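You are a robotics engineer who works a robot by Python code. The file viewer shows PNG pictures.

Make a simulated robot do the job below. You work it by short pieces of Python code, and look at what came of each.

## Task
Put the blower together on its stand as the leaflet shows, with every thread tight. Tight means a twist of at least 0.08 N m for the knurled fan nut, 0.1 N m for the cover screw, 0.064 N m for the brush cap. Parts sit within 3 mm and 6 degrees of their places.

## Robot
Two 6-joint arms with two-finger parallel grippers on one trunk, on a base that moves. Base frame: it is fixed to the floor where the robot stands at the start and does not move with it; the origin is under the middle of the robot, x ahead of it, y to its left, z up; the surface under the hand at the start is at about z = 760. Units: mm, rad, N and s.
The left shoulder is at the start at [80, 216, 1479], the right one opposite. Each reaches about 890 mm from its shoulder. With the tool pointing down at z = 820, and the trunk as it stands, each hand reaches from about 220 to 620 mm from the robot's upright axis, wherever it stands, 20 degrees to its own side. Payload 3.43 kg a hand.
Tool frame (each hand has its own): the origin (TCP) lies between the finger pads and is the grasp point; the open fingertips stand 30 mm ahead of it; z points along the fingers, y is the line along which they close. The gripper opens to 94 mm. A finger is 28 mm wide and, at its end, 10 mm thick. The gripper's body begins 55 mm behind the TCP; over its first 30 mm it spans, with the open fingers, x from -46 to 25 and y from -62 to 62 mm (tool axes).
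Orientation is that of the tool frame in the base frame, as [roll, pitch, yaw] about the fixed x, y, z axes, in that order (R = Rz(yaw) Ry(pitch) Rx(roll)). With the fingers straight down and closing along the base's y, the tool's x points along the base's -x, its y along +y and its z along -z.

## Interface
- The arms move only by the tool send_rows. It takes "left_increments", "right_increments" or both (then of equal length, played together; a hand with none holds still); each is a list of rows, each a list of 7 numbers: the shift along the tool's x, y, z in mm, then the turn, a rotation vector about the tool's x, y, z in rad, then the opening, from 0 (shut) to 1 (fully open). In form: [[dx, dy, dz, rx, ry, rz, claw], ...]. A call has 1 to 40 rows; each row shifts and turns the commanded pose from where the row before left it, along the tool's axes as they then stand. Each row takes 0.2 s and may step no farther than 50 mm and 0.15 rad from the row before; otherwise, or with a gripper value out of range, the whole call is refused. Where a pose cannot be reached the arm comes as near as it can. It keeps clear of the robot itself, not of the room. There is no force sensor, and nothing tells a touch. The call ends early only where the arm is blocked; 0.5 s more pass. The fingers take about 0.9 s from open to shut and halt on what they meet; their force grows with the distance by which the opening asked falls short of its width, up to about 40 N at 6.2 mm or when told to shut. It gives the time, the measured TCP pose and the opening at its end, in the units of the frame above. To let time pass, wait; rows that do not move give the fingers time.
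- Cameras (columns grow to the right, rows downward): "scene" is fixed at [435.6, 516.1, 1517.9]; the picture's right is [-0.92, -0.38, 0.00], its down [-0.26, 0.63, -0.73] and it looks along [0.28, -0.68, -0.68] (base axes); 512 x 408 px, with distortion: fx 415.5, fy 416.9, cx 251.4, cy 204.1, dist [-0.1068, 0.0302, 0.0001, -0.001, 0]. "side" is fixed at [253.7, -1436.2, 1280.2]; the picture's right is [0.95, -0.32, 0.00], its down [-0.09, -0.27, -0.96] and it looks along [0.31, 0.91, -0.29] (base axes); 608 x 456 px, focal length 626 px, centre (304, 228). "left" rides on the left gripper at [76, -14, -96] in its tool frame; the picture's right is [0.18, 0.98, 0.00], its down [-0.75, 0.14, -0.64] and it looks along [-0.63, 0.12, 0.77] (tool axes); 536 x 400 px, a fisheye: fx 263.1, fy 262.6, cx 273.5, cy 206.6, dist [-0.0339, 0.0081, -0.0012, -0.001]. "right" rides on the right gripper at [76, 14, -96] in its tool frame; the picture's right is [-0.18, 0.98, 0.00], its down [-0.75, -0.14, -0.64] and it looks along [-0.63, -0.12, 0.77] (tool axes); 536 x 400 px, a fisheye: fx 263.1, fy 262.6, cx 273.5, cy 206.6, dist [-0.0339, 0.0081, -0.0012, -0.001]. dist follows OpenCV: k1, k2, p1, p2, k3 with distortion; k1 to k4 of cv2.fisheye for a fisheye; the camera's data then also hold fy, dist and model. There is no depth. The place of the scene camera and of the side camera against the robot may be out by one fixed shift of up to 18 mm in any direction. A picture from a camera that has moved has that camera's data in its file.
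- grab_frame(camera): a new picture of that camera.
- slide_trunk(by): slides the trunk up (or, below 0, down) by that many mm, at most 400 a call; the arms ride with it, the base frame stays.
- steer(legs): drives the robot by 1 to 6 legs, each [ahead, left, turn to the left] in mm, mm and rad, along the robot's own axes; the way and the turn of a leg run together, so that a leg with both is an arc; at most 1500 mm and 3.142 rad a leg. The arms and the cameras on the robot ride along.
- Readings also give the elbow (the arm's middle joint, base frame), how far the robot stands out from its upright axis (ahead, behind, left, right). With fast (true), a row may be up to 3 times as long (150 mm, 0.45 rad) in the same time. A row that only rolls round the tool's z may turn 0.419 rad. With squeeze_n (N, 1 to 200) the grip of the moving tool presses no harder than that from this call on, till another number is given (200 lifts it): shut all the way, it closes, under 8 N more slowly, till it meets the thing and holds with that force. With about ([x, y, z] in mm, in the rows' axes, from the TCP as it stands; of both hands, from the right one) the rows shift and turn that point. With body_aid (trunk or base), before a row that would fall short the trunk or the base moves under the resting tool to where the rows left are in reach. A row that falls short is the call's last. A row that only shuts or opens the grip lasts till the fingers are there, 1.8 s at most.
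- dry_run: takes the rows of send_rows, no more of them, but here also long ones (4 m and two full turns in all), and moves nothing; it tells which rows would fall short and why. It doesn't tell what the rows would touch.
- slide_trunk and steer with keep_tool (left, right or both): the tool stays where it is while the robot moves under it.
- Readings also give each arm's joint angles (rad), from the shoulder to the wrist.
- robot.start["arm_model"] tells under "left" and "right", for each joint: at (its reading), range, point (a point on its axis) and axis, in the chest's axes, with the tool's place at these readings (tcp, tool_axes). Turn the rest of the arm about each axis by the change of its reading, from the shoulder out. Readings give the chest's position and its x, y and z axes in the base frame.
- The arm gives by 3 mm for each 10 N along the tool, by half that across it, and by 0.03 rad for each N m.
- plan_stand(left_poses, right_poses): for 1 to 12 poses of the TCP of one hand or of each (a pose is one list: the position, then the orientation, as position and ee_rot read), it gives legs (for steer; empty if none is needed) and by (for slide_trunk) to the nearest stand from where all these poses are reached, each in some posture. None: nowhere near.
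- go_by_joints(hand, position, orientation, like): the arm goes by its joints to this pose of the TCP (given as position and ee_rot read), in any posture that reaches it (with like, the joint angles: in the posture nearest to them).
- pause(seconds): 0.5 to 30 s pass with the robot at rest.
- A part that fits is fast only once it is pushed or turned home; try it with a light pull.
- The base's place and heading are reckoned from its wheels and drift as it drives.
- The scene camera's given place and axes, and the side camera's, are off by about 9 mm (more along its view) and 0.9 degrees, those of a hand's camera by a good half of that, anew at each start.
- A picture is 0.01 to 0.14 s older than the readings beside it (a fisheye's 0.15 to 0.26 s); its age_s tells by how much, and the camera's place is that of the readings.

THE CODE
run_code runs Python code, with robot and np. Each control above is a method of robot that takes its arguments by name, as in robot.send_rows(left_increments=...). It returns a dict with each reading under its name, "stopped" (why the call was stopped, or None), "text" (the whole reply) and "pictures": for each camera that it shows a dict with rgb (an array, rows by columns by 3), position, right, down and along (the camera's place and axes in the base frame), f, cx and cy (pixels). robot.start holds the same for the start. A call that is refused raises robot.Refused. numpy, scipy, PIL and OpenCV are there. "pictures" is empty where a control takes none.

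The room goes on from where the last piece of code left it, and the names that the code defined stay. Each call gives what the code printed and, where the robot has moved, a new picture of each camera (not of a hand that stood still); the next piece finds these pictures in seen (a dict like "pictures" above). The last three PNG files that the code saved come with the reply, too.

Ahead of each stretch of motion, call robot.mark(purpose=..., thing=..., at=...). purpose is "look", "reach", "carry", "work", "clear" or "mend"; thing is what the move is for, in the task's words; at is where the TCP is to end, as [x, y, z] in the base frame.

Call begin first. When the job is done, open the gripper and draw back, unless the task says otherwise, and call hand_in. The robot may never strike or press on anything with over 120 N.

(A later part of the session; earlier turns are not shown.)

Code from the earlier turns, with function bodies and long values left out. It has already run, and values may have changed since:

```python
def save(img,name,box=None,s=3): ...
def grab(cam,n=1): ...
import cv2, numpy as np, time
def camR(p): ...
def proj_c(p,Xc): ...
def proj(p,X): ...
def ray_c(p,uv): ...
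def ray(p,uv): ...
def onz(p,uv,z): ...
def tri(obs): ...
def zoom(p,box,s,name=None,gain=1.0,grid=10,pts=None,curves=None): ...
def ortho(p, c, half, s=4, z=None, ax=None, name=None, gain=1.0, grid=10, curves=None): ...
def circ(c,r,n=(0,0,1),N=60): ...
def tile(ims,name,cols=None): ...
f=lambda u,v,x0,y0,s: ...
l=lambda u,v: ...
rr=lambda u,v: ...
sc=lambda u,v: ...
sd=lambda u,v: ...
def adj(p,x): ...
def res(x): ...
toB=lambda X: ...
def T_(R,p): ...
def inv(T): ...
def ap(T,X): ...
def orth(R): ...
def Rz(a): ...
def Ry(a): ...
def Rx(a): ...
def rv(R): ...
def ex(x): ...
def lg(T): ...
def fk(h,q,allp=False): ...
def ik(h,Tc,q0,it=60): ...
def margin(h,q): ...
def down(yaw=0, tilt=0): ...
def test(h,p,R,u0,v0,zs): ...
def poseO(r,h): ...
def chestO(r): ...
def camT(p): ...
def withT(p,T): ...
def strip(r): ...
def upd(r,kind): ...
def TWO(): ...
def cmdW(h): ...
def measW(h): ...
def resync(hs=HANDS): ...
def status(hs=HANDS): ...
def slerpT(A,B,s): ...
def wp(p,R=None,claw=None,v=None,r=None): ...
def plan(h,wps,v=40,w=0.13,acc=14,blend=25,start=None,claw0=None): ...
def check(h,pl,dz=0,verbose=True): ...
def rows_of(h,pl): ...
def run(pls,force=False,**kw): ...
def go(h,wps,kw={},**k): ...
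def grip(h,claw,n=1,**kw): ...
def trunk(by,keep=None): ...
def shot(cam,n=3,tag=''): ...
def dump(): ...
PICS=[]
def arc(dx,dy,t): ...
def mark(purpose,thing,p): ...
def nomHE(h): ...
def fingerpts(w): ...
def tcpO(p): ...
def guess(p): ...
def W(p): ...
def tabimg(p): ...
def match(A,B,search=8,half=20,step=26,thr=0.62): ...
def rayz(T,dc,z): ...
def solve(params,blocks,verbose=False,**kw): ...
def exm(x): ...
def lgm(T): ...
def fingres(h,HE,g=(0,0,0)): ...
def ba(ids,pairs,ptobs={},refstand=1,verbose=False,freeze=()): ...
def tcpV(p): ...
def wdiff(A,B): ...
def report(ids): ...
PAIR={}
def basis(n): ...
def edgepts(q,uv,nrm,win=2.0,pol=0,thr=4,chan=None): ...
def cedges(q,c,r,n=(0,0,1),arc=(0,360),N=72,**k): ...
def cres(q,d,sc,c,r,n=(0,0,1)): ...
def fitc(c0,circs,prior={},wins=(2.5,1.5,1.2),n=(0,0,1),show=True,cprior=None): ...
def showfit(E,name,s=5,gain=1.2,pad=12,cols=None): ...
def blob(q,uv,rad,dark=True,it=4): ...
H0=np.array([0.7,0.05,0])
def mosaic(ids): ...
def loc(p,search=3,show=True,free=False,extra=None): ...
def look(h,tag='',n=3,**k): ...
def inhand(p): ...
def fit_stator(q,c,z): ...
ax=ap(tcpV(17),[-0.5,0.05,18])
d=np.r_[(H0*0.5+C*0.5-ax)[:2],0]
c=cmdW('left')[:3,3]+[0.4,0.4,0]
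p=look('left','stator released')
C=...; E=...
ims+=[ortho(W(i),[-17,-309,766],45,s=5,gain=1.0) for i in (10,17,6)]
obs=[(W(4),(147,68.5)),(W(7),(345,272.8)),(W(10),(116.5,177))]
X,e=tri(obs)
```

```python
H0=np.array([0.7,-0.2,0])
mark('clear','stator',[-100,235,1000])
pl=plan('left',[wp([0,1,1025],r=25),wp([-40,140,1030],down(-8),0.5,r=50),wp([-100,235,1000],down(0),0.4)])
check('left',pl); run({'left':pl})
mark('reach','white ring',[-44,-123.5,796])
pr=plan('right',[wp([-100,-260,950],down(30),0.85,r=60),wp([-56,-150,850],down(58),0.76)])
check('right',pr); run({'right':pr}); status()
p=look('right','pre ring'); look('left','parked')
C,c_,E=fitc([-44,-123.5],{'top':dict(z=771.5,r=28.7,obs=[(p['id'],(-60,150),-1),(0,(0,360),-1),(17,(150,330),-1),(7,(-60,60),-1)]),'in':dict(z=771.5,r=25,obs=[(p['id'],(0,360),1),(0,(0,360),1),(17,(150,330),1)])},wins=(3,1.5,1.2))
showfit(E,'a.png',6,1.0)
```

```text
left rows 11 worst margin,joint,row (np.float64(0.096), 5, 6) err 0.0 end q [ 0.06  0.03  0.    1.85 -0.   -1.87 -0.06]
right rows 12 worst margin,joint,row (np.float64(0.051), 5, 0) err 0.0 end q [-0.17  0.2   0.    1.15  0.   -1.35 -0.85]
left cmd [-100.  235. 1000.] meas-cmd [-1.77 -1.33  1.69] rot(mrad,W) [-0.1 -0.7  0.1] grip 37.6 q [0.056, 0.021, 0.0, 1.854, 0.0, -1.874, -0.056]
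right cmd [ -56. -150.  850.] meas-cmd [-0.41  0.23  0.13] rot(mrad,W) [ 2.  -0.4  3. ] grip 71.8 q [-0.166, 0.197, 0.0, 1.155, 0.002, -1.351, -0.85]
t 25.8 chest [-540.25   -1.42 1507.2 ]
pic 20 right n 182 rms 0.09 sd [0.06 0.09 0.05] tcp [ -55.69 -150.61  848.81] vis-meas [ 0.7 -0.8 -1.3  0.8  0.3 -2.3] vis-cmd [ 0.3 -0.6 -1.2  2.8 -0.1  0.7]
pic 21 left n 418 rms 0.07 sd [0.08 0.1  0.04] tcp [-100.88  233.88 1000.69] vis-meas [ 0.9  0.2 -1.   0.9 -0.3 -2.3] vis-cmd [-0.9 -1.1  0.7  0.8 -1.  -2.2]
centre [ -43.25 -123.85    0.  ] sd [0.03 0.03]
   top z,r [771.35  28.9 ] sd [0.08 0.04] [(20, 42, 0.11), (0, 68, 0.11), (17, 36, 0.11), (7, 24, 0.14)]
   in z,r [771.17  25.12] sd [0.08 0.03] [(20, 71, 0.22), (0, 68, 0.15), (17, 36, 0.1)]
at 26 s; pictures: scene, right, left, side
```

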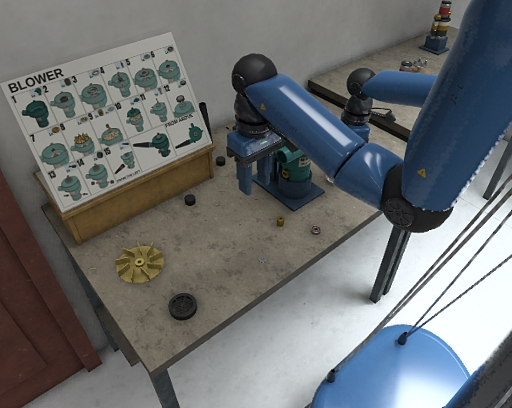

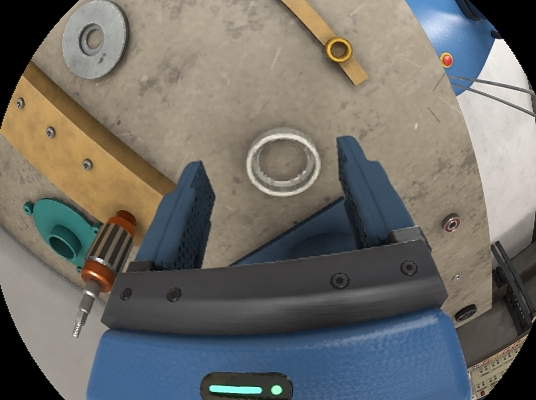

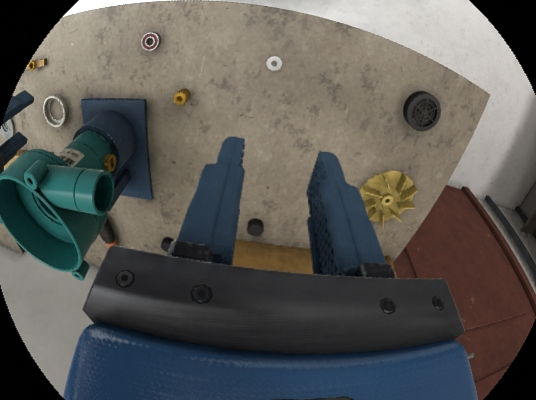

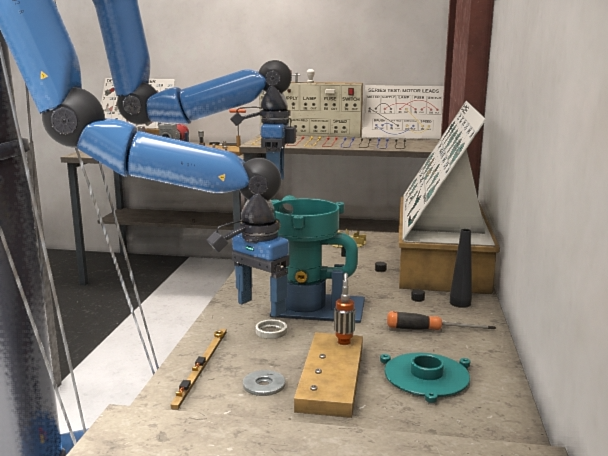

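```python
lib8 = r'''
def rebundle(ids,new=None,refstand=1):
    TI={i:tabimg(PICS[i]) for i in ids}
    for a in range(len(ids)):
        for b in range(a+1,len(ids)):
            k=(ids[a],ids[b])
            if k in PAIR or k[::-1] in PAIR or k in NOPAIR or TI[k[0]] is None or TI[k[1]] is None: continue
            m=match(TI[k[0]],TI[k[1]],search=3)
            if len(m)>=3: PAIR[k]=m
            else: NOPAIR.add(k)
    o,sd=ba(ids,PAIR,refstand=refstand); return o,sd
'''
open('lib8.py','w').write(lib8); exec(lib8); NOPAIR=set()
t=time.time()
ids=[0,1,4,5,8,9,10,12,6,7,15,17,18,19,20,21]
o,sd_=rebundle(ids); report(ids); mosaic([i for i in ids if i!=7]); print(time.time()-t)
def fit_house(obs_rim,obs_bore,**k):
    d={'rim_in':dict(z=971,r=64.25,obs=obs_rim)}
    if obs_bore: d['bore']=dict(z=926,r=29.4,obs=obs_bore)
    return fitc(H0[:2],d,**k)
C,c_,E=fit_house([(10,[(10,100),(200,320)],1),(4,(-80,100),1),(8,(-80,100),1),(0,[(-60,90),(200,260)],1),(17,[(-25,25),(100,270)],1),(19,(100,260),1)],[(10,(0,360),1),(4,(-90,100),1),(8,(-90,100),1),(0,(-160,90),1),(17,(120,205),1)])
Cr,c_,E=fitc([-43.3,-123.8],{'top':dict(z=771.5,r=28.7,obs=[(20,(-60,150),-1),(0,(0,360),-1),(17,(150,330),-1),(7,(-60,60),-1)]),'in':dict(z=771.5,r=25,obs=[(20,(0,360),1),(0,(0,360),1),(17,(150,330),1)])})
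zoom(W(20),(50,190,160,345),7,'a.png',gain=1.2,grid=0); time.sleep(0.3)
```

```text
left HE [-1.28 -0.77  5.25 -4.9  -6.43  3.26] sd [0.13 0.27 0.72 0.5  0.6  0.56] [ 73.02 -14.75 -91.49]
right HE [ 1.82  0.01 -2.97 -4.83 -1.43  1.11] sd [0.19 0.29 0.75 0.61 0.69 0.67] [ 77.53  16.14 -98.29]
zt [760.12] [0.77] fg [-0.41  0.89 -0.04]
stand 0 [-0.04  0.22  0.18 -0.26  0.06  0.32]
stand 1 [ 0.   -0.   -0.   -0.15  0.15 -0.  ]
0 left start vis-meas [ 0.1  0.1  0.1 -1.3  0.2 -0.2] vis-cmd [ 0.1  0.1  0.1 -1.3  0.2 -0.2]
1 right start vis-meas [-0.1 -0.1  0.4  0.6  0.6  0.4] vis-cmd [-0.1 -0.1  0.4  0.6  0.6  0.4]
4 left stand1 vis-meas [-0.1 -0.1  0.6  1.  -1.5  0.1] vis-cmd [-0.1 -0.1  0.6  1.  -1.5  0.1]
5 right stand1 vis-meas [-0.  -0.   0.8 -0.5 -0.8  0.2] vis-cmd [-0.  -0.   0.8 -0.5 -0.8  0.2]
8 left raised vis-meas [ 0.1  1.3  0.4  1.1 -0.  -0. ] vis-cmd [-0.7  0.8 -0.3  0.5 -0.  -0.6]
9 right raised vis-meas [ 0.3  0.8 -0.  -0.6  1.   0.3] vis-cmd [-0.4  0.5 -0.   0.  -0.  -0.2]
10 left way1 vis-meas [-0.1 -0.3 -1.2 -0.5  1.5  0.6] vis-cmd [-0.7  0.4 -0.7 -2.7 -2.5  1.6]
12 left prestator vis-meas [ 0.   1.2  0.5 -1.9 -1.4  0.9] vis-cmd [ 0.1 -0.   0.3 -2.8 -0.7  1. ]
15 left stator open vis-meas [-0.  -0.8  0.6  2.1  0.  -0.5] vis-cmd [-0.1 -0.7 -0.7  0.2  3.6 -1.4]
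17 left stator over bore vis-meas [ 0.3 -0.5 -0.5 -0.2  1.1 -0.5] vis-cmd [ 0.4 -0.3 -1.   0.   4.3  4.7]
18 left stator entering vis-meas [ 0.4 -0.  -0.3 -0.1 -2.   0.6] vis-cmd [-0.2 -0.7 -0.3  2.6  4.6  4.8]
19 left stator released vis-meas [-0.3 -0.3  0.1 -0.2  1.2  0.3] vis-cmd [-0.9 -0.7  0.4 -3.5  0.4 -1.5]
20 right pre ring vis-meas [ 0.5 -0.2 -0.9  0.3  0.1 -1.9] vis-cmd [ 0.1 -0.  -0.8  2.3 -0.3  1.2]
21 left parked vis-meas [ 0.8  0.6 -0.7  0.6 -0.3 -1.9] vis-cmd [-1.  -0.7  1.   0.5 -1.  -1.8]
27.85336422920227
centre [0.35 0.61 0.  ] sd [0.02 0.03]
   rim_in z,r [971.39  64.51] sd [0.07 0.02] [(10, 38, 0.35), (4, 36, 0.17), (8, 36, 0.19), (0, 42, 0.24), (17, 38, 0.28), (19, 17, 0.45)]
   bore z,r [927.04  29.37] sd [0.08 0.02] [(10, 72, 0.23), (4, 38, 0.22), (8, 38, 0.22), (0, 50, 0.09), (17, 16, 0.24)]
centre [ -43.5  -123.35    0.  ] sd [0.03 0.03]
   top z,r [772.12  28.89] sd [0.08 0.04] [(20, 42, 0.12), (0, 68, 0.11), (17, 36, 0.1), (7, 24, 0.13)]
   in z,r [771.94  25.12] sd [0.08 0.03] [(20, 71, 0.23), (0, 69, 0.15), (17, 36, 0.11)]
at 26 s; pictures: a.png
```

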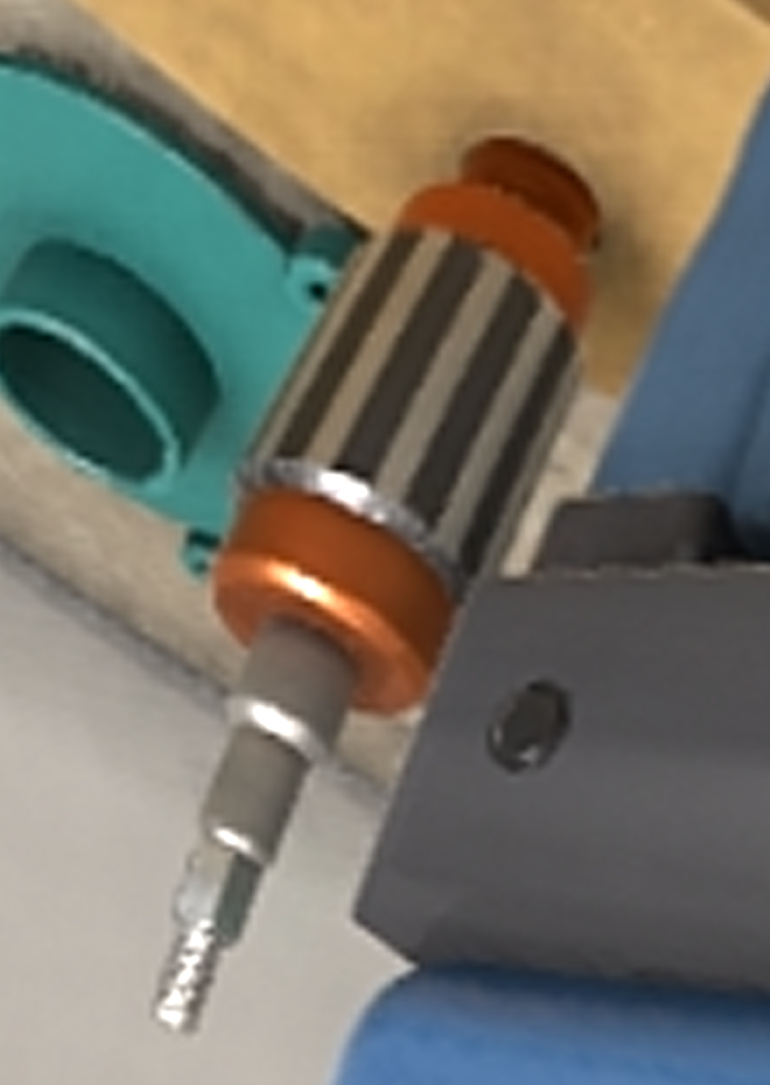

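```python
H0=np.array([0.35,0.6,0])
go('right',[wp([-43.6,-123.3,815],down(58),0.74,r=10),wp([-43.6,-123.3,797.6],claw=0.70,v=12)])
grip('right',0.0,squeeze_n=20); status(['right'])
p=look('right','ring held')
def fit_ring(q,c,z,arc_in=(0,360),arc_out=None,**k):
    d={'in':dict(z=z,r=25.1,sr=0.05,obs=[(q,arc_in,1)])}
    return fitc(c,d,**k)
C,c_,E=fit_ring(W(p),[-43.5,-123.3],772); print(ap(inv(tcpV(p)),C+[0,0,c_['in'][0]]))
zoom(W(p),(190,100,380,250),6,'a.png',gain=1.1,grid=0,curves=[E[0][2]]); time.sleep(.3)
```

```text
right cmd [ -43.6 -123.3  797.6] meas-cmd [-1.36 -0.28  1.27] rot(mrad,W) [-1.2  0.5  3. ] grip 57.0 q [-0.222, 0.356, 0.0, 0.742, 0.0, -1.1, -0.792]
t 28.2 chest [-540.25   -1.2  1507.2 ]
pic 22 right n 167 rms 0.05 sd [0.04 0.04 0.03] tcp [ -44.24 -123.79  798.1 ] vis-meas [ 0.7 -0.2 -0.8  0.7  1.8 -1.9] vis-cmd [-0.6 -0.5  0.5 -0.5  2.3  1.1]
centre [ -43.97 -122.96    0.  ] sd [0.12 0.13]
   in z,r [771.92  25.09] sd [0.28 0.05] [(22, 68, 0.27)]
[-0.89  0.17 26.18]
at 28 s; pictures: scene, right, side, a.png
```

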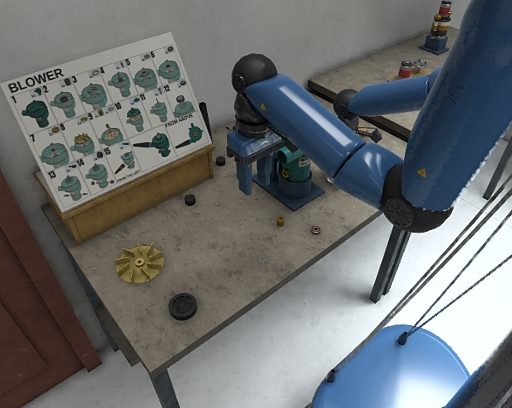

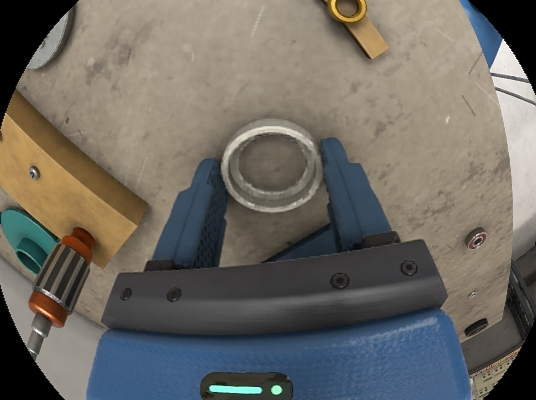

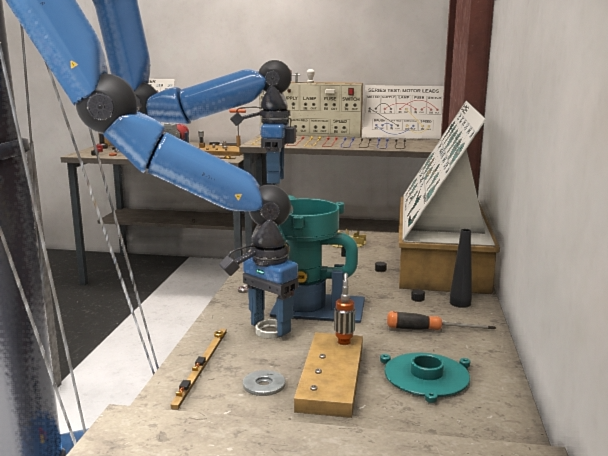

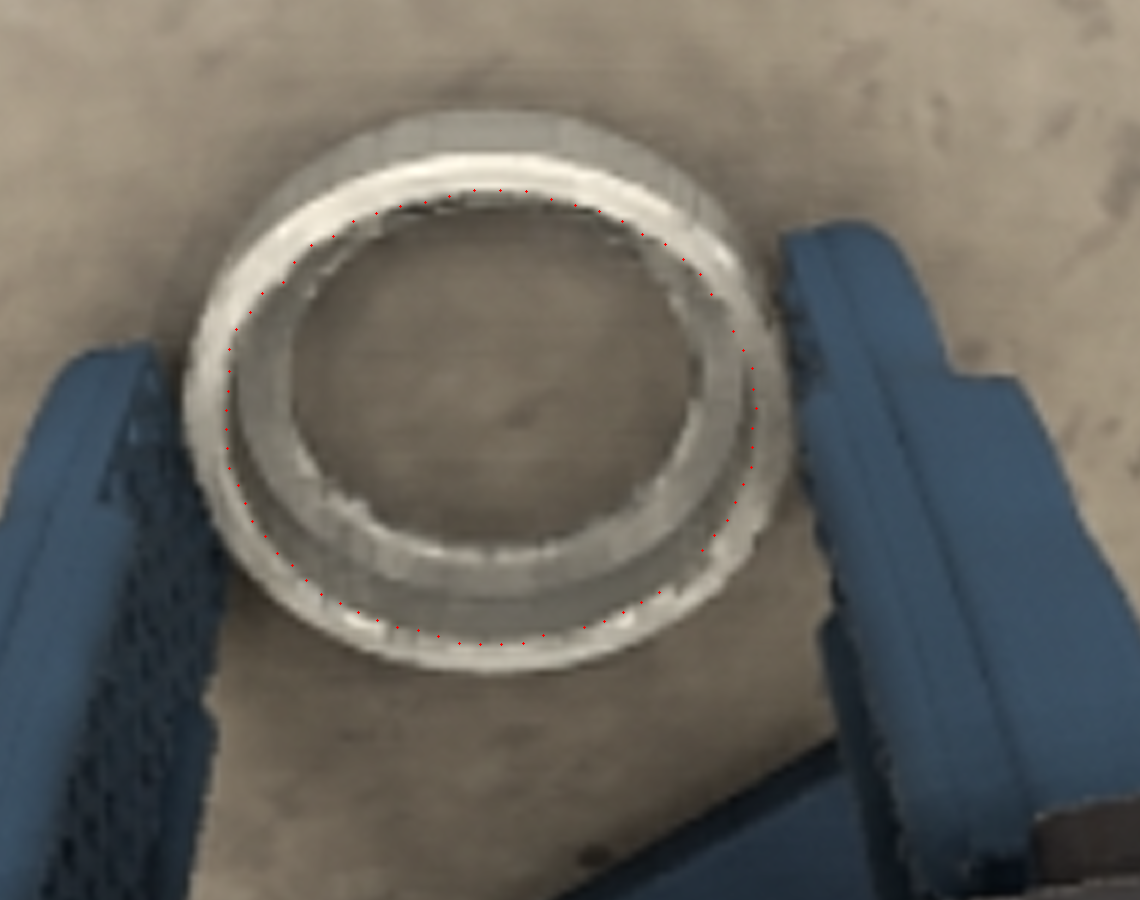

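```python
mark('carry','white ring',[0.3,0.6,962.5])
RING=np.array([-0.89,0.17,38.0]); Rg=down(35)
t0=np.array([H0[0],H0[1],936])-Rg@RING
pr=plan('right',[wp([-44,-124,812],r=10,v=20),wp([-58,-155,870],r=40),wp([-45,-140,1030],down(50),r=45),wp([t0[0],t0[1],1028],Rg,r=22),wp(t0,v=25)])
check('right',pr); run({'right':pr}); status(['right'])
p=look('right','ring over bore')
C,c_,E=fit_ring(inhand(p),[-0.9,0.17],26.2); rin=C+[0,0,c_['in'][0]]
Ch,c_,E2=fit_house([(p['id'],[(-10,40),(150,280)],1)],None)
print('ring axis',ap(tcpV(p),rin+[0,0,11.8]))
zoom(W(p),(130,0,430,290),4,'a.png',gain=1.5,grid=0,curves=[proj(W(p),circ(H0+[0,0,z],r,N=70)) for z,r in ((971.5,64.4),(927,29.4),(932,64))]); time.sleep(.3)
```

```text
right rows 15 worst margin,joint,row (np.float64(0.113), 5, 8) err 0.0 end q [-0.44  0.45  0.    1.18  0.   -1.63 -0.17]
right cmd [ -0.28  -0.05 974.  ] meas-cmd [ 0.11 -0.76 -1.39] rot(mrad,W) [ 1.2 -0.5  5.4] grip 57.0 q [-0.442, 0.442, 0.0, 1.19, 0.0, -1.632, -0.176]
t 31.8 chest [-540.12   -1.24 1507.2 ]
pic 23 right n 334 rms 0.1 sd [0.07 0.09 0.04] tcp [  0.07   0.38 974.01] vis-meas [ 0.2  1.2  1.4 -0.8  1.1 -0.8] vis-cmd [0.3 0.4 0.  0.4 0.7 4.6]
centre [-0.78  0.14  0.  ] sd [0.18 0.05]
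   in z,r [25.93 25.09] sd [0.28 0.05] [(23, 62, 0.27)]
centre [-5.03 -1.89  0.  ] sd [5.88 2.56]
   rim_in z,r [980.49  60.24] sd [8.   5.25] [(23, 27, 0.11)]
ring axis [  0.6    0.95 936.27]
at 32 s; pictures: scene, right, side, a.png
```

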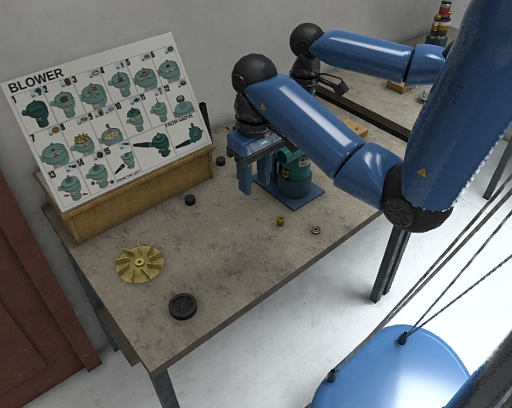

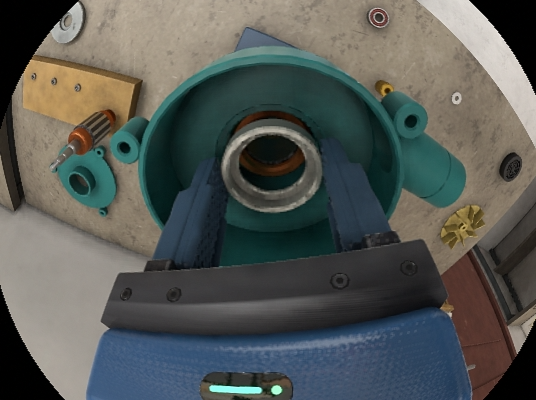

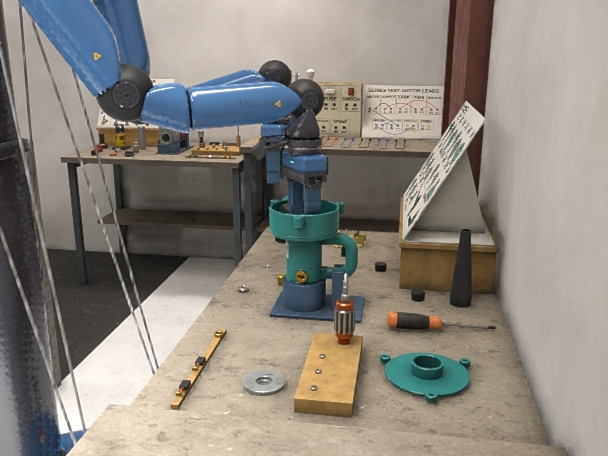

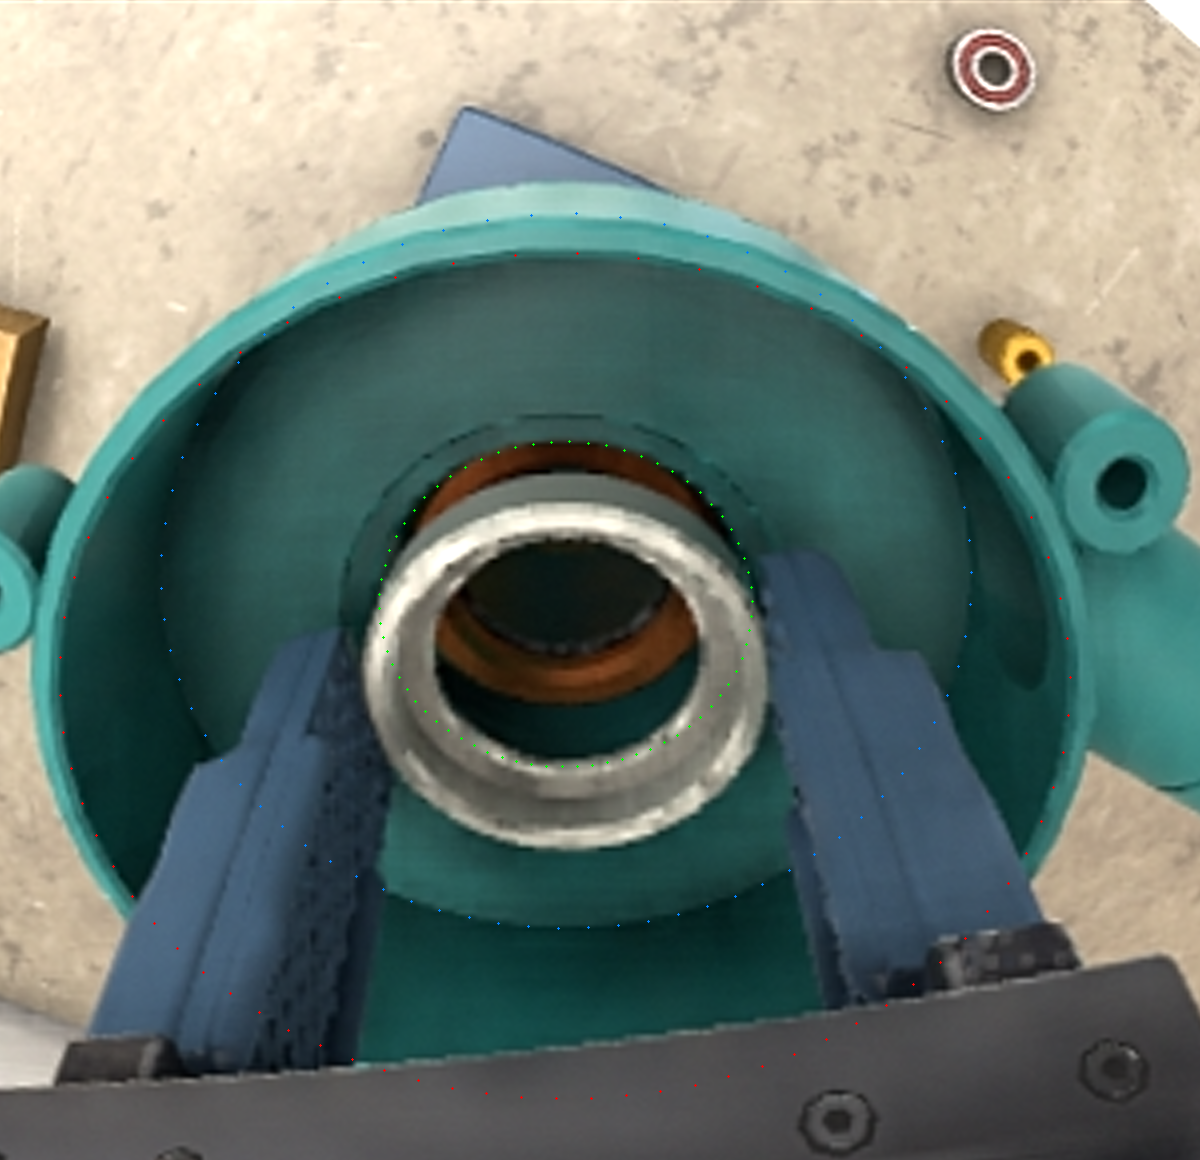

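```python
c=cmdW('right')[:3,3]+[-0.25,-0.35,0]
go('right',[wp([c[0],c[1],962.6],v=5)]); status(['right'])
p=look('right','ring entered')
C,c_,E=fit_ring(inhand(p),[-0.9,0.17],26.2); rin=C+[0,0,c_['in'][0]]; ra=ap(tcpV(p),rin+[0,0,11.8]); print('ring axis',ra)
if np.linalg.norm((ra-H0)[:2])<0.8 and abs(rin[2]-26)<0.7 and ra[2]<926:
    grip('right',0.66,2)
    p=look('right','ring released')
    zoom(W(p),(180,70,380,250),5,'a.png',gain=1.5,grid=0,curves=[proj(W(p),circ(H0+[0,0,z],r,N=70)) for z,r in ((927,25.1),(927,29.4))]); time.sleep(.3)
```

```text
right cmd [ -0.53  -0.4  962.6 ] meas-cmd [-1.43  0.   -0.19] rot(mrad,W) [ 1.2 -0.5  5.4] grip 57.0 q [-0.442, 0.443, 0.0, 1.154, 0.0, -1.597, -0.176]
t 32.8 chest [-540.12   -1.24 1507.2 ]
pic 24 right n 311 rms 0.11 sd [0.07 0.09 0.04] tcp [ -1.13  -0.62 963.02] vis-meas [ 0.8 -0.2  0.6 -0.8  1.4 -0.6] vis-cmd [-0.6 -0.2  0.4  0.4  0.9  4.9]
centre [-0.82  0.16  0.  ] sd [0.18 0.05]
   in z,r [25.95 25.09] sd [0.28 0.05] [(24, 64, 0.33)]
ring axis [ -0.59  -0.   925.27]
at 33 s; pictures: scene, right, side
```

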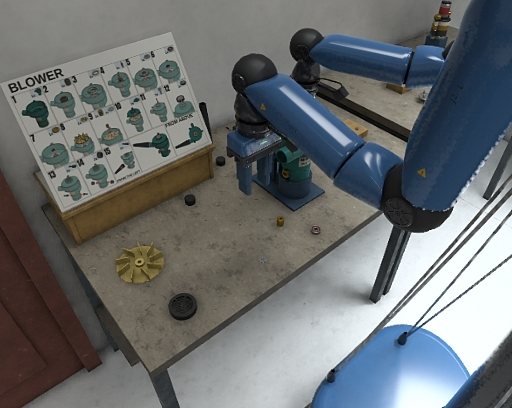

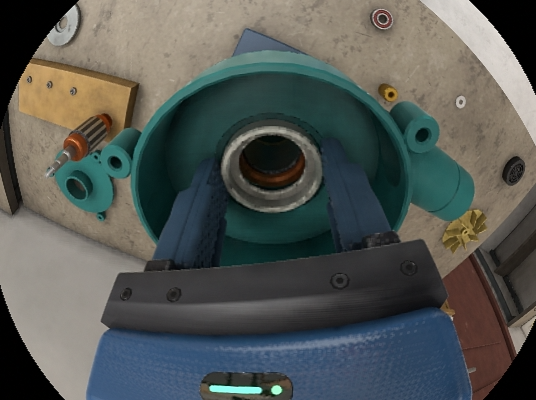

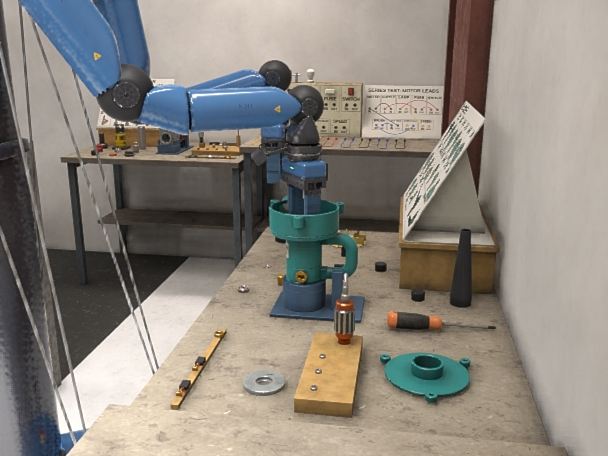

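```python
c=cmdW('right')[:3,3]+[0.7,0.45,-0.4]
go('right',[wp(c,v=5)])
p=look('right','ring nudged'); print(ap(tcpV(p),rin+[0,0,11.8]))
grip('right',0.66,2)
p=look('right','ring released')
zoom(W(p),(180,70,380,250),5,'a.png',gain=1.5,grid=0,curves=[proj(W(p),circ(H0+[0,0,z],r,N=70)) for z,r in ((927,25.1),(927,29.4))]); time.sleep(.3)
```

```text
pic 25 right n 309 rms 0.1 sd [0.07 0.09 0.04] tcp [ -0.86  -0.6  962.49] vis-meas [ 0.8 -0.3  0.4 -0.6  0.9 -0.7] vis-cmd [-1.  -0.7  0.3  0.6  0.4  4.7]
[ -0.3    0.02 924.74]
pic 26 right n 304 rms 0.09 sd [0.07 0.09 0.04] tcp [ -0.49   0.25 961.91] vis-meas [ 0.1 -0.5 -0.1  2.3  2.6 -2.2] vis-cmd [-0.7  0.2 -0.3  0.3  1.1 -0.7]
at 35 s; pictures: scene, right, side, a.png
```

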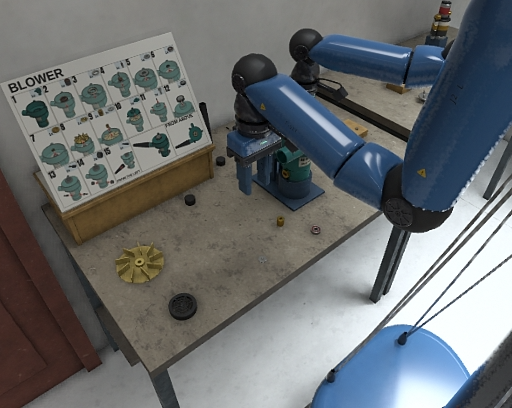

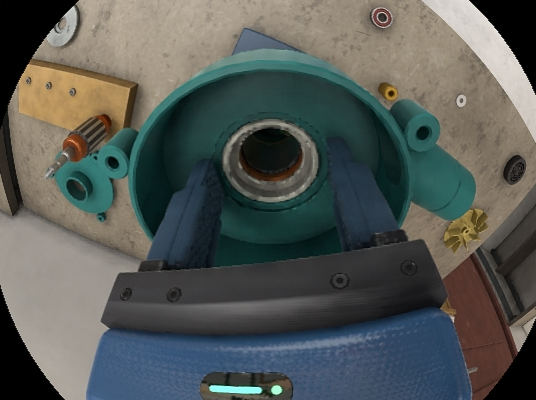

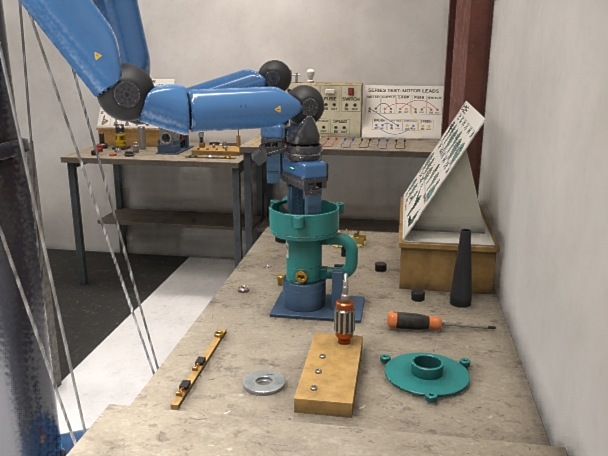

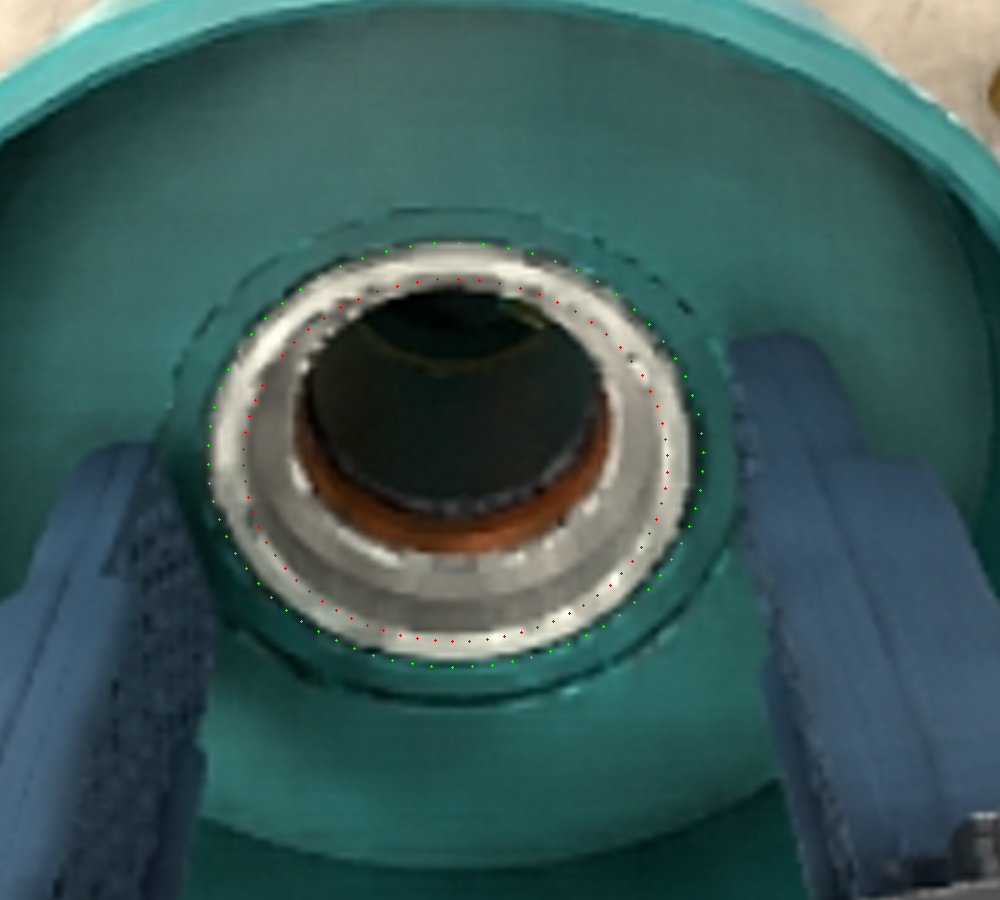

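```python
lib9 = r'''
def sil(q,A,n,r,t0,t1,side,N=10,**k):
    t=np.linspace(t0,t1,N); P=A+t[:,None]*n; v=q['position']-P; v=v-(v@n)[:,None]*n; D=np.linalg.norm(v,axis=1)[:,None]; v=v/D; w=np.cross(n,v)*side
    e=v*(r/D)+w*np.sqrt(1-(r/D)**2); X=P+r*e; uv=proj(q,X); tn=proj(q,X+0.05*n)-uv; tn/=np.linalg.norm(tn,axis=1)[:,None]; nr=np.stack([tn[:,1],-tn[:,0]],1)
    out=((proj(q,X+0.05*e)-uv)*nr).sum(1); nr*=np.sign(out)[:,None]
    p_,ok=edgepts(q,uv,nr,**k); return p_,np.abs(out[ok])/0.05
def fitaxis(A0,secs,n0=(0,0,1),tilt=0.02,wins=(2.5,1.5,1.2),show=True,pprior=None):
    """secs: name->dict(r,t0,t1,sr,obs=[(pic,sides,pol[,chan])]); t measured from A0 along n"""
    a,b,nn=basis(n0); A0=np.array(A0,float); prm={'x':np.zeros(4)}
    for k,v in secs.items(): prm[k]=np.array([v['r']],float)
    def axis(x): n=nn+(x[2]*a+x[3]*b)*1e-3; return A0+x[0]*a+x[1]*b,n/np.linalg.norm(n)
    for win in wins:
        bl=[(['x'],lambda x:x/np.r_[pprior or (20,20),np.ones(2)*np.array(tilt)*1000],0)]; E=[]
        for k,v in secs.items():
            bl.append(([k],lambda r,v=v:(r-v['r'])/v.get('sr',2),0))
            for ob in v['obs']:
                q=ob[0] if isinstance(ob[0],dict) else W(ob[0])
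                for s in ob[1]:
                    uv,sc=sil(q,*axis(prm['x']),prm[k][0],v['t0'],v['t1'],s,N=v.get('N',10),win=win,pol=ob[2],chan=ob[3] if len(ob)>3 else None)
                    if len(uv)<2: continue
                    d=ray(q,uv)
                    def f(x,r,q=q,d=d,sc=sc):
                        A,n=axis(x); m=np.cross(d,n); m/=np.linalg.norm(m,axis=1)[:,None]; return (abs(m@(A-q['position']))-r[0])*sc/0.25
                    bl.append((['x',k],f,1.5)); E.append((k,q,uv,f))
        prm,sd=solve(prm,bl)
    A,n=axis(prm['x'])
    if show:
        print('axis',A,'tilt mrad',prm['x'][2:],'sd',sd['x'])
        for k in secs: print('  ',k,'r',prm[k],[(e[1].get('id'),len(e[2]),round(float(np.median(e[3](prm['x'],prm[k])))*0.25,2)) for e in E if e[0]==k])
    return A,n,E
def facing(q,A,n=(0,0,1)):
    n=np.array(n,float); v=q['position']-A; v-=n*(v@n); v/=np.linalg.norm(v); return (np.cross(n,v),-n)
'''
open('lib9.py','w').write(lib9); exec(lib9)
A,n,E=fitaxis([98,-190,830],{'core':dict(r=17.4,t0=-22,t1=8,obs=[(20,(1,-1),0),(22,(1,-1),0),(23,(1,-1),0),(26,(1,-1),0),(7,(1,-1),0)]),
 'wind':dict(r=15,t0=16,t1=23,N=5,obs=[(20,(1,-1),-1,(1,-.5,-.5)),(22,(1,-1),-1,(1,-.5,-.5)),(7,(1,-1),-1,(1,-.5,-.5))]),
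 's10':dict(r=5,t0=42,t1=51,N=6,obs=[(20,(1,-1),0),(22,(1,-1),0),(26,(1,-1),0),(17,(1,-1),0)])})
ims=[ortho(W(i),[A[0],A[1],875],(25,45),s=10,ax=facing(W(i),A),gain=1.3,grid=5) for i in (20,22,26,17)]
for i in (20,22,26,17): v=W(i)['position']-A; print(i,np.degrees(np.arctan2(v[1],v[0])),np.degrees(np.arctan2(v[2]-60,np.hypot(v[0],v[1]))))
tile(ims,'a.png'); time.sleep(.3)
tile([ortho(W(i),[46,454,772],25,s=12,gain=1.2,grid=5) for i in (12,21,0)],'b.png'); time.sleep(.3)
```

```text
axis [  97.31 -190.19  830.  ] tilt mrad [ 23.23 -14.11] sd [0.08 0.04 2.51 1.1 ]
   core r [16.77] [(20, 3, -1.09), (20, 10, 0.06), (22, 10, -0.3), (22, 10, 0.02), (23, 10, 0.1), (23, 9, 0.06), (26, 10, 0.05), (26, 10, 0.01), (7, 4, -0.04)]
   wind r [15.2] [(20, 4, 0.75), (20, 3, -1.17), (22, 4, 0.17), (22, 4, -0.73), (7, 5, 0.14), (7, 5, -0.03)]
   s10 r [4.87] [(20, 5, 0.06), (20, 6, 0.06), (22, 6, -0.0), (22, 5, 0.08), (26, 4, -0.32), (26, 6, 0.05), (17, 6, 0.0), (17, 6, -0.16)]
20 -175.27572948952312 15.372412360845662
22 177.3129930596511 1.910243281605268
26 136.95398555573485 36.12796018080113
17 130.14324177289984 38.47780279111991
at 35 s; pictures: b.png
```

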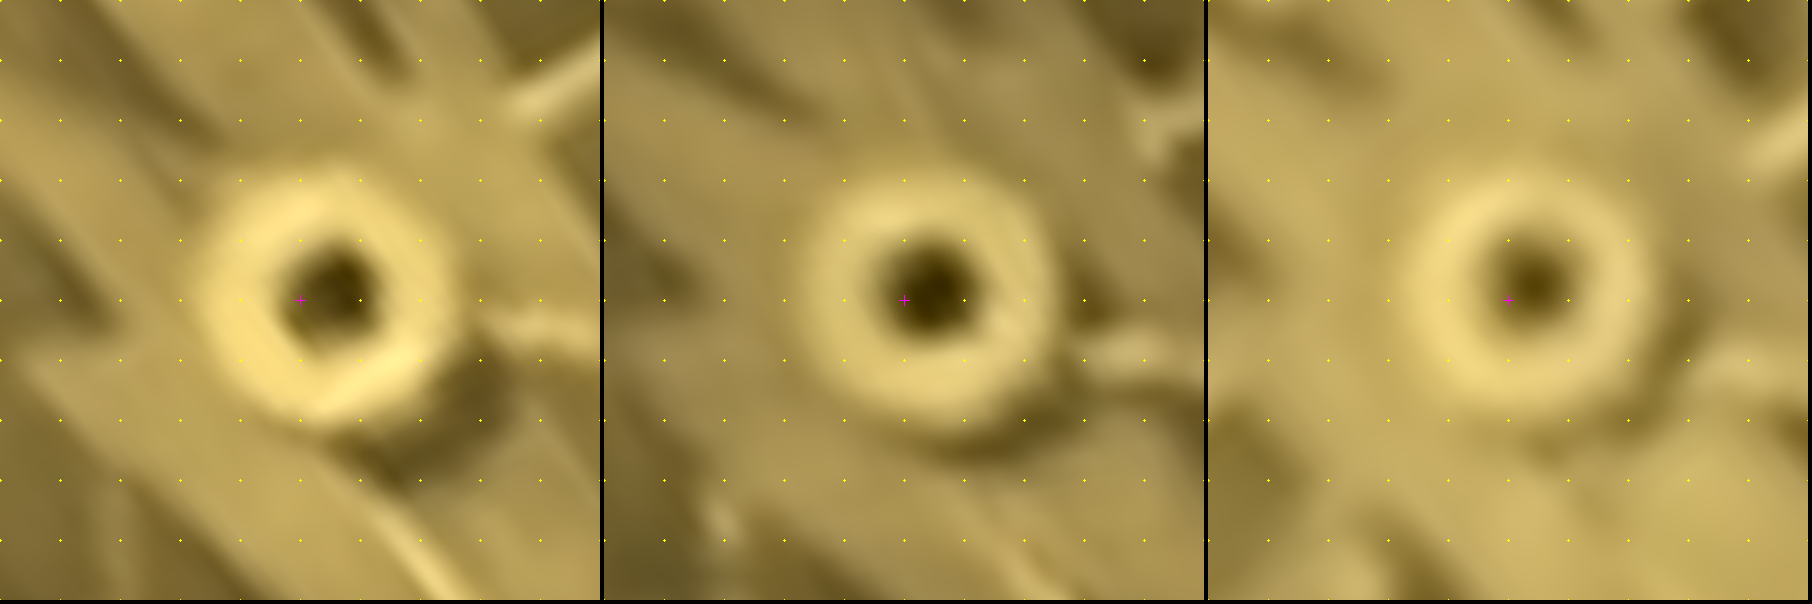

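View /workdir/runs/start0/a.png

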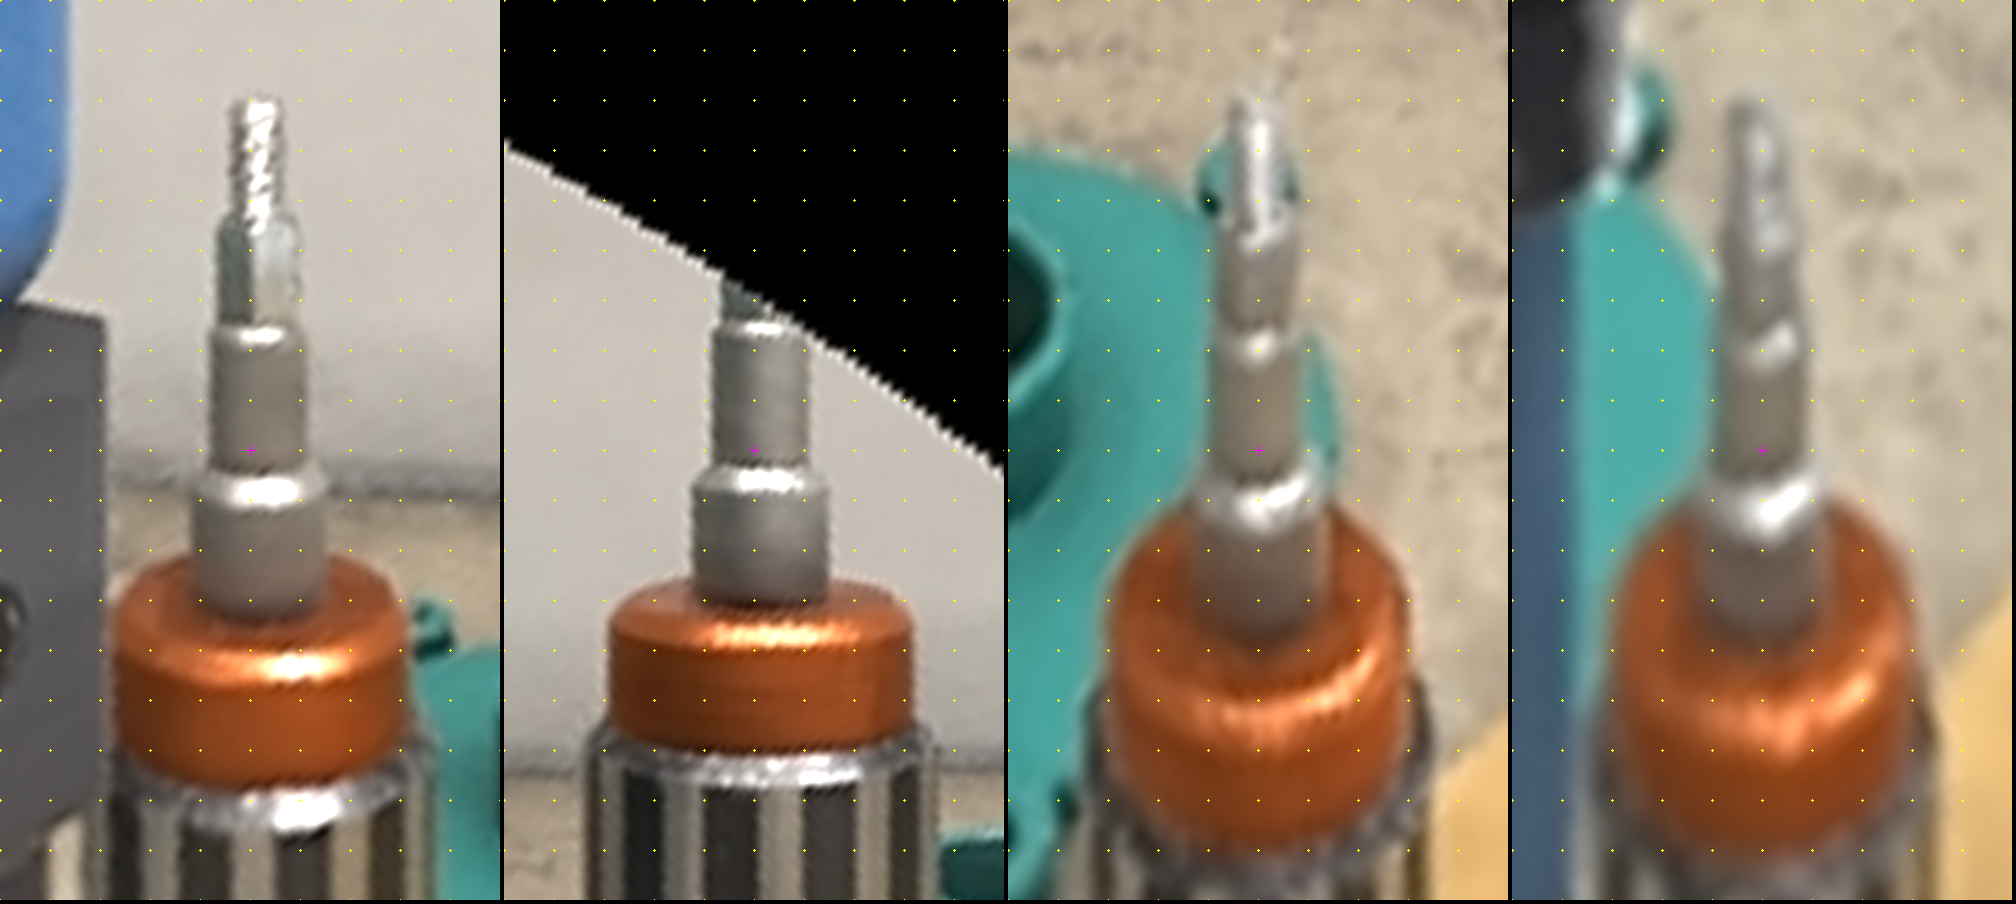

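```python
mark('reach','armature',[94,-192,904])
Ra=down(20,10); GP=np.array([0,0,24.])
tg=np.array([98.1,-191,880.5])-Ra@GP; print(tg)
pr=plan('right',[wp([0,0,1022],r=20),wp([55,-120,1025],down(25,6),0.45,r=50),wp(tg+[-4,-1.5,45],Ra,0.35)])
check('right',pr); run({'right':pr}); status(['right'])
p=look('right','pre armature'); i=p['id']; ps=shot('side',4,'pre armature')
OR=(1,-.5,-.5)
A,n,E=fitaxis([98.1,-191,860],{
 'wind':dict(r=15.2,t0=-11,t1=-5,N=6,obs=[(20,(1,-1),-1,OR),(22,(1,-1),-1,OR),(7,(1,-1),-1,OR),(26,(1,-1),-1,OR),(17,(1,-1),-1,OR)]),
 'windb':dict(r=15.2,t0=-62,t1=-57,N=4,obs=[(20,(1,-1),-1,OR),(22,(1,-1),-1,OR),(7,(1,-1),-1,OR)]),
 's13':dict(r=6.75,t0=2,t1=10,N=6,obs=[(20,(1,-1),0),(22,(1,-1),0),(26,(1,-1),0),(17,(1,-1),0),(i,(1,-1),0)]),
 's10':dict(r=4.85,t0=15,t1=26,N=8,obs=[(20,(1,-1),0),(22,(1,-1),0),(26,(1,-1),0),(17,(1,-1),0),(i,(1,-1),0)])},wins=(1.5,1.2))
c=proj(W(p),[98,-191,870]); zoom(W(p),(c[0]-50,c[1]-70,c[0]+50,c[1]+70),7,'a.png',gain=1.3,grid=0,curves=[e[2] for e in E if e[1]['id']==i])
```

```text
[  94.18 -192.43  904.14]
right rows 11 worst margin,joint,row (np.float64(0.245), 5, 3) err 0.0 end q [-0.02  0.49  0.    1.03  0.06 -1.35 -0.34]
right cmd [  90.18 -193.93  949.14] meas-cmd [-0.87 -1.15  0.06] rot(mrad,W) [ 0.5  3.6 -3.5] grip 32.9 q [-0.019, 0.485, 0.0, 1.033, 0.058, -1.358, -0.335]
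t 37.3 chest [-540.07   -1.33 1507.2 ]
pic 27 right n 203 rms 0.1 sd [0.14 0.18 0.07] tcp [  88.86 -194.75  949.01] vis-meas [-0.5  0.3 -0.2  0.  -0.5  9.5] vis-cmd [-1.3 -0.8 -0.1  0.5  3.1  6. ]
axis [  98.18 -190.94  860.  ] tilt mrad [7.36 3.74] sd [0.06 0.02 2.84 1.1 ]
   wind r [15.09] [(20, 6, 0.3), (20, 6, -0.49), (22, 6, -0.09), (22, 6, 0.15), (7, 6, -0.17), (7, 6, 0.24), (26, 6, -0.13), (26, 4, 0.51), (17, 6, -0.41), (17, 6, 0.1)]
   windb r [14.92] [(20, 2, 0.4), (22, 4, 0.01), (22, 3, 0.0), (7, 2, -0.4), (7, 3, -0.12)]
   s13 r [6.9] [(20, 5, -0.18), (20, 5, -0.03), (22, 6, -0.14), (22, 6, 0.09), (26, 5, 0.32), (26, 5, -0.0), (17, 4, 0.24), (17, 3, -0.16), (27, 4, 0.05), (27, 4, -0.05)]
   s10 r [4.93] [(20, 8, -0.0), (20, 8, -0.11), (22, 8, -0.03), (22, 8, 0.03), (26, 5, -0.35), (26, 8, 0.01), (17, 8, -0.09), (17, 8, -0.14), (27, 5, 0.32), (27, 6, 0.41)]
at 37 s; pictures: scene, right, side, a.png
```

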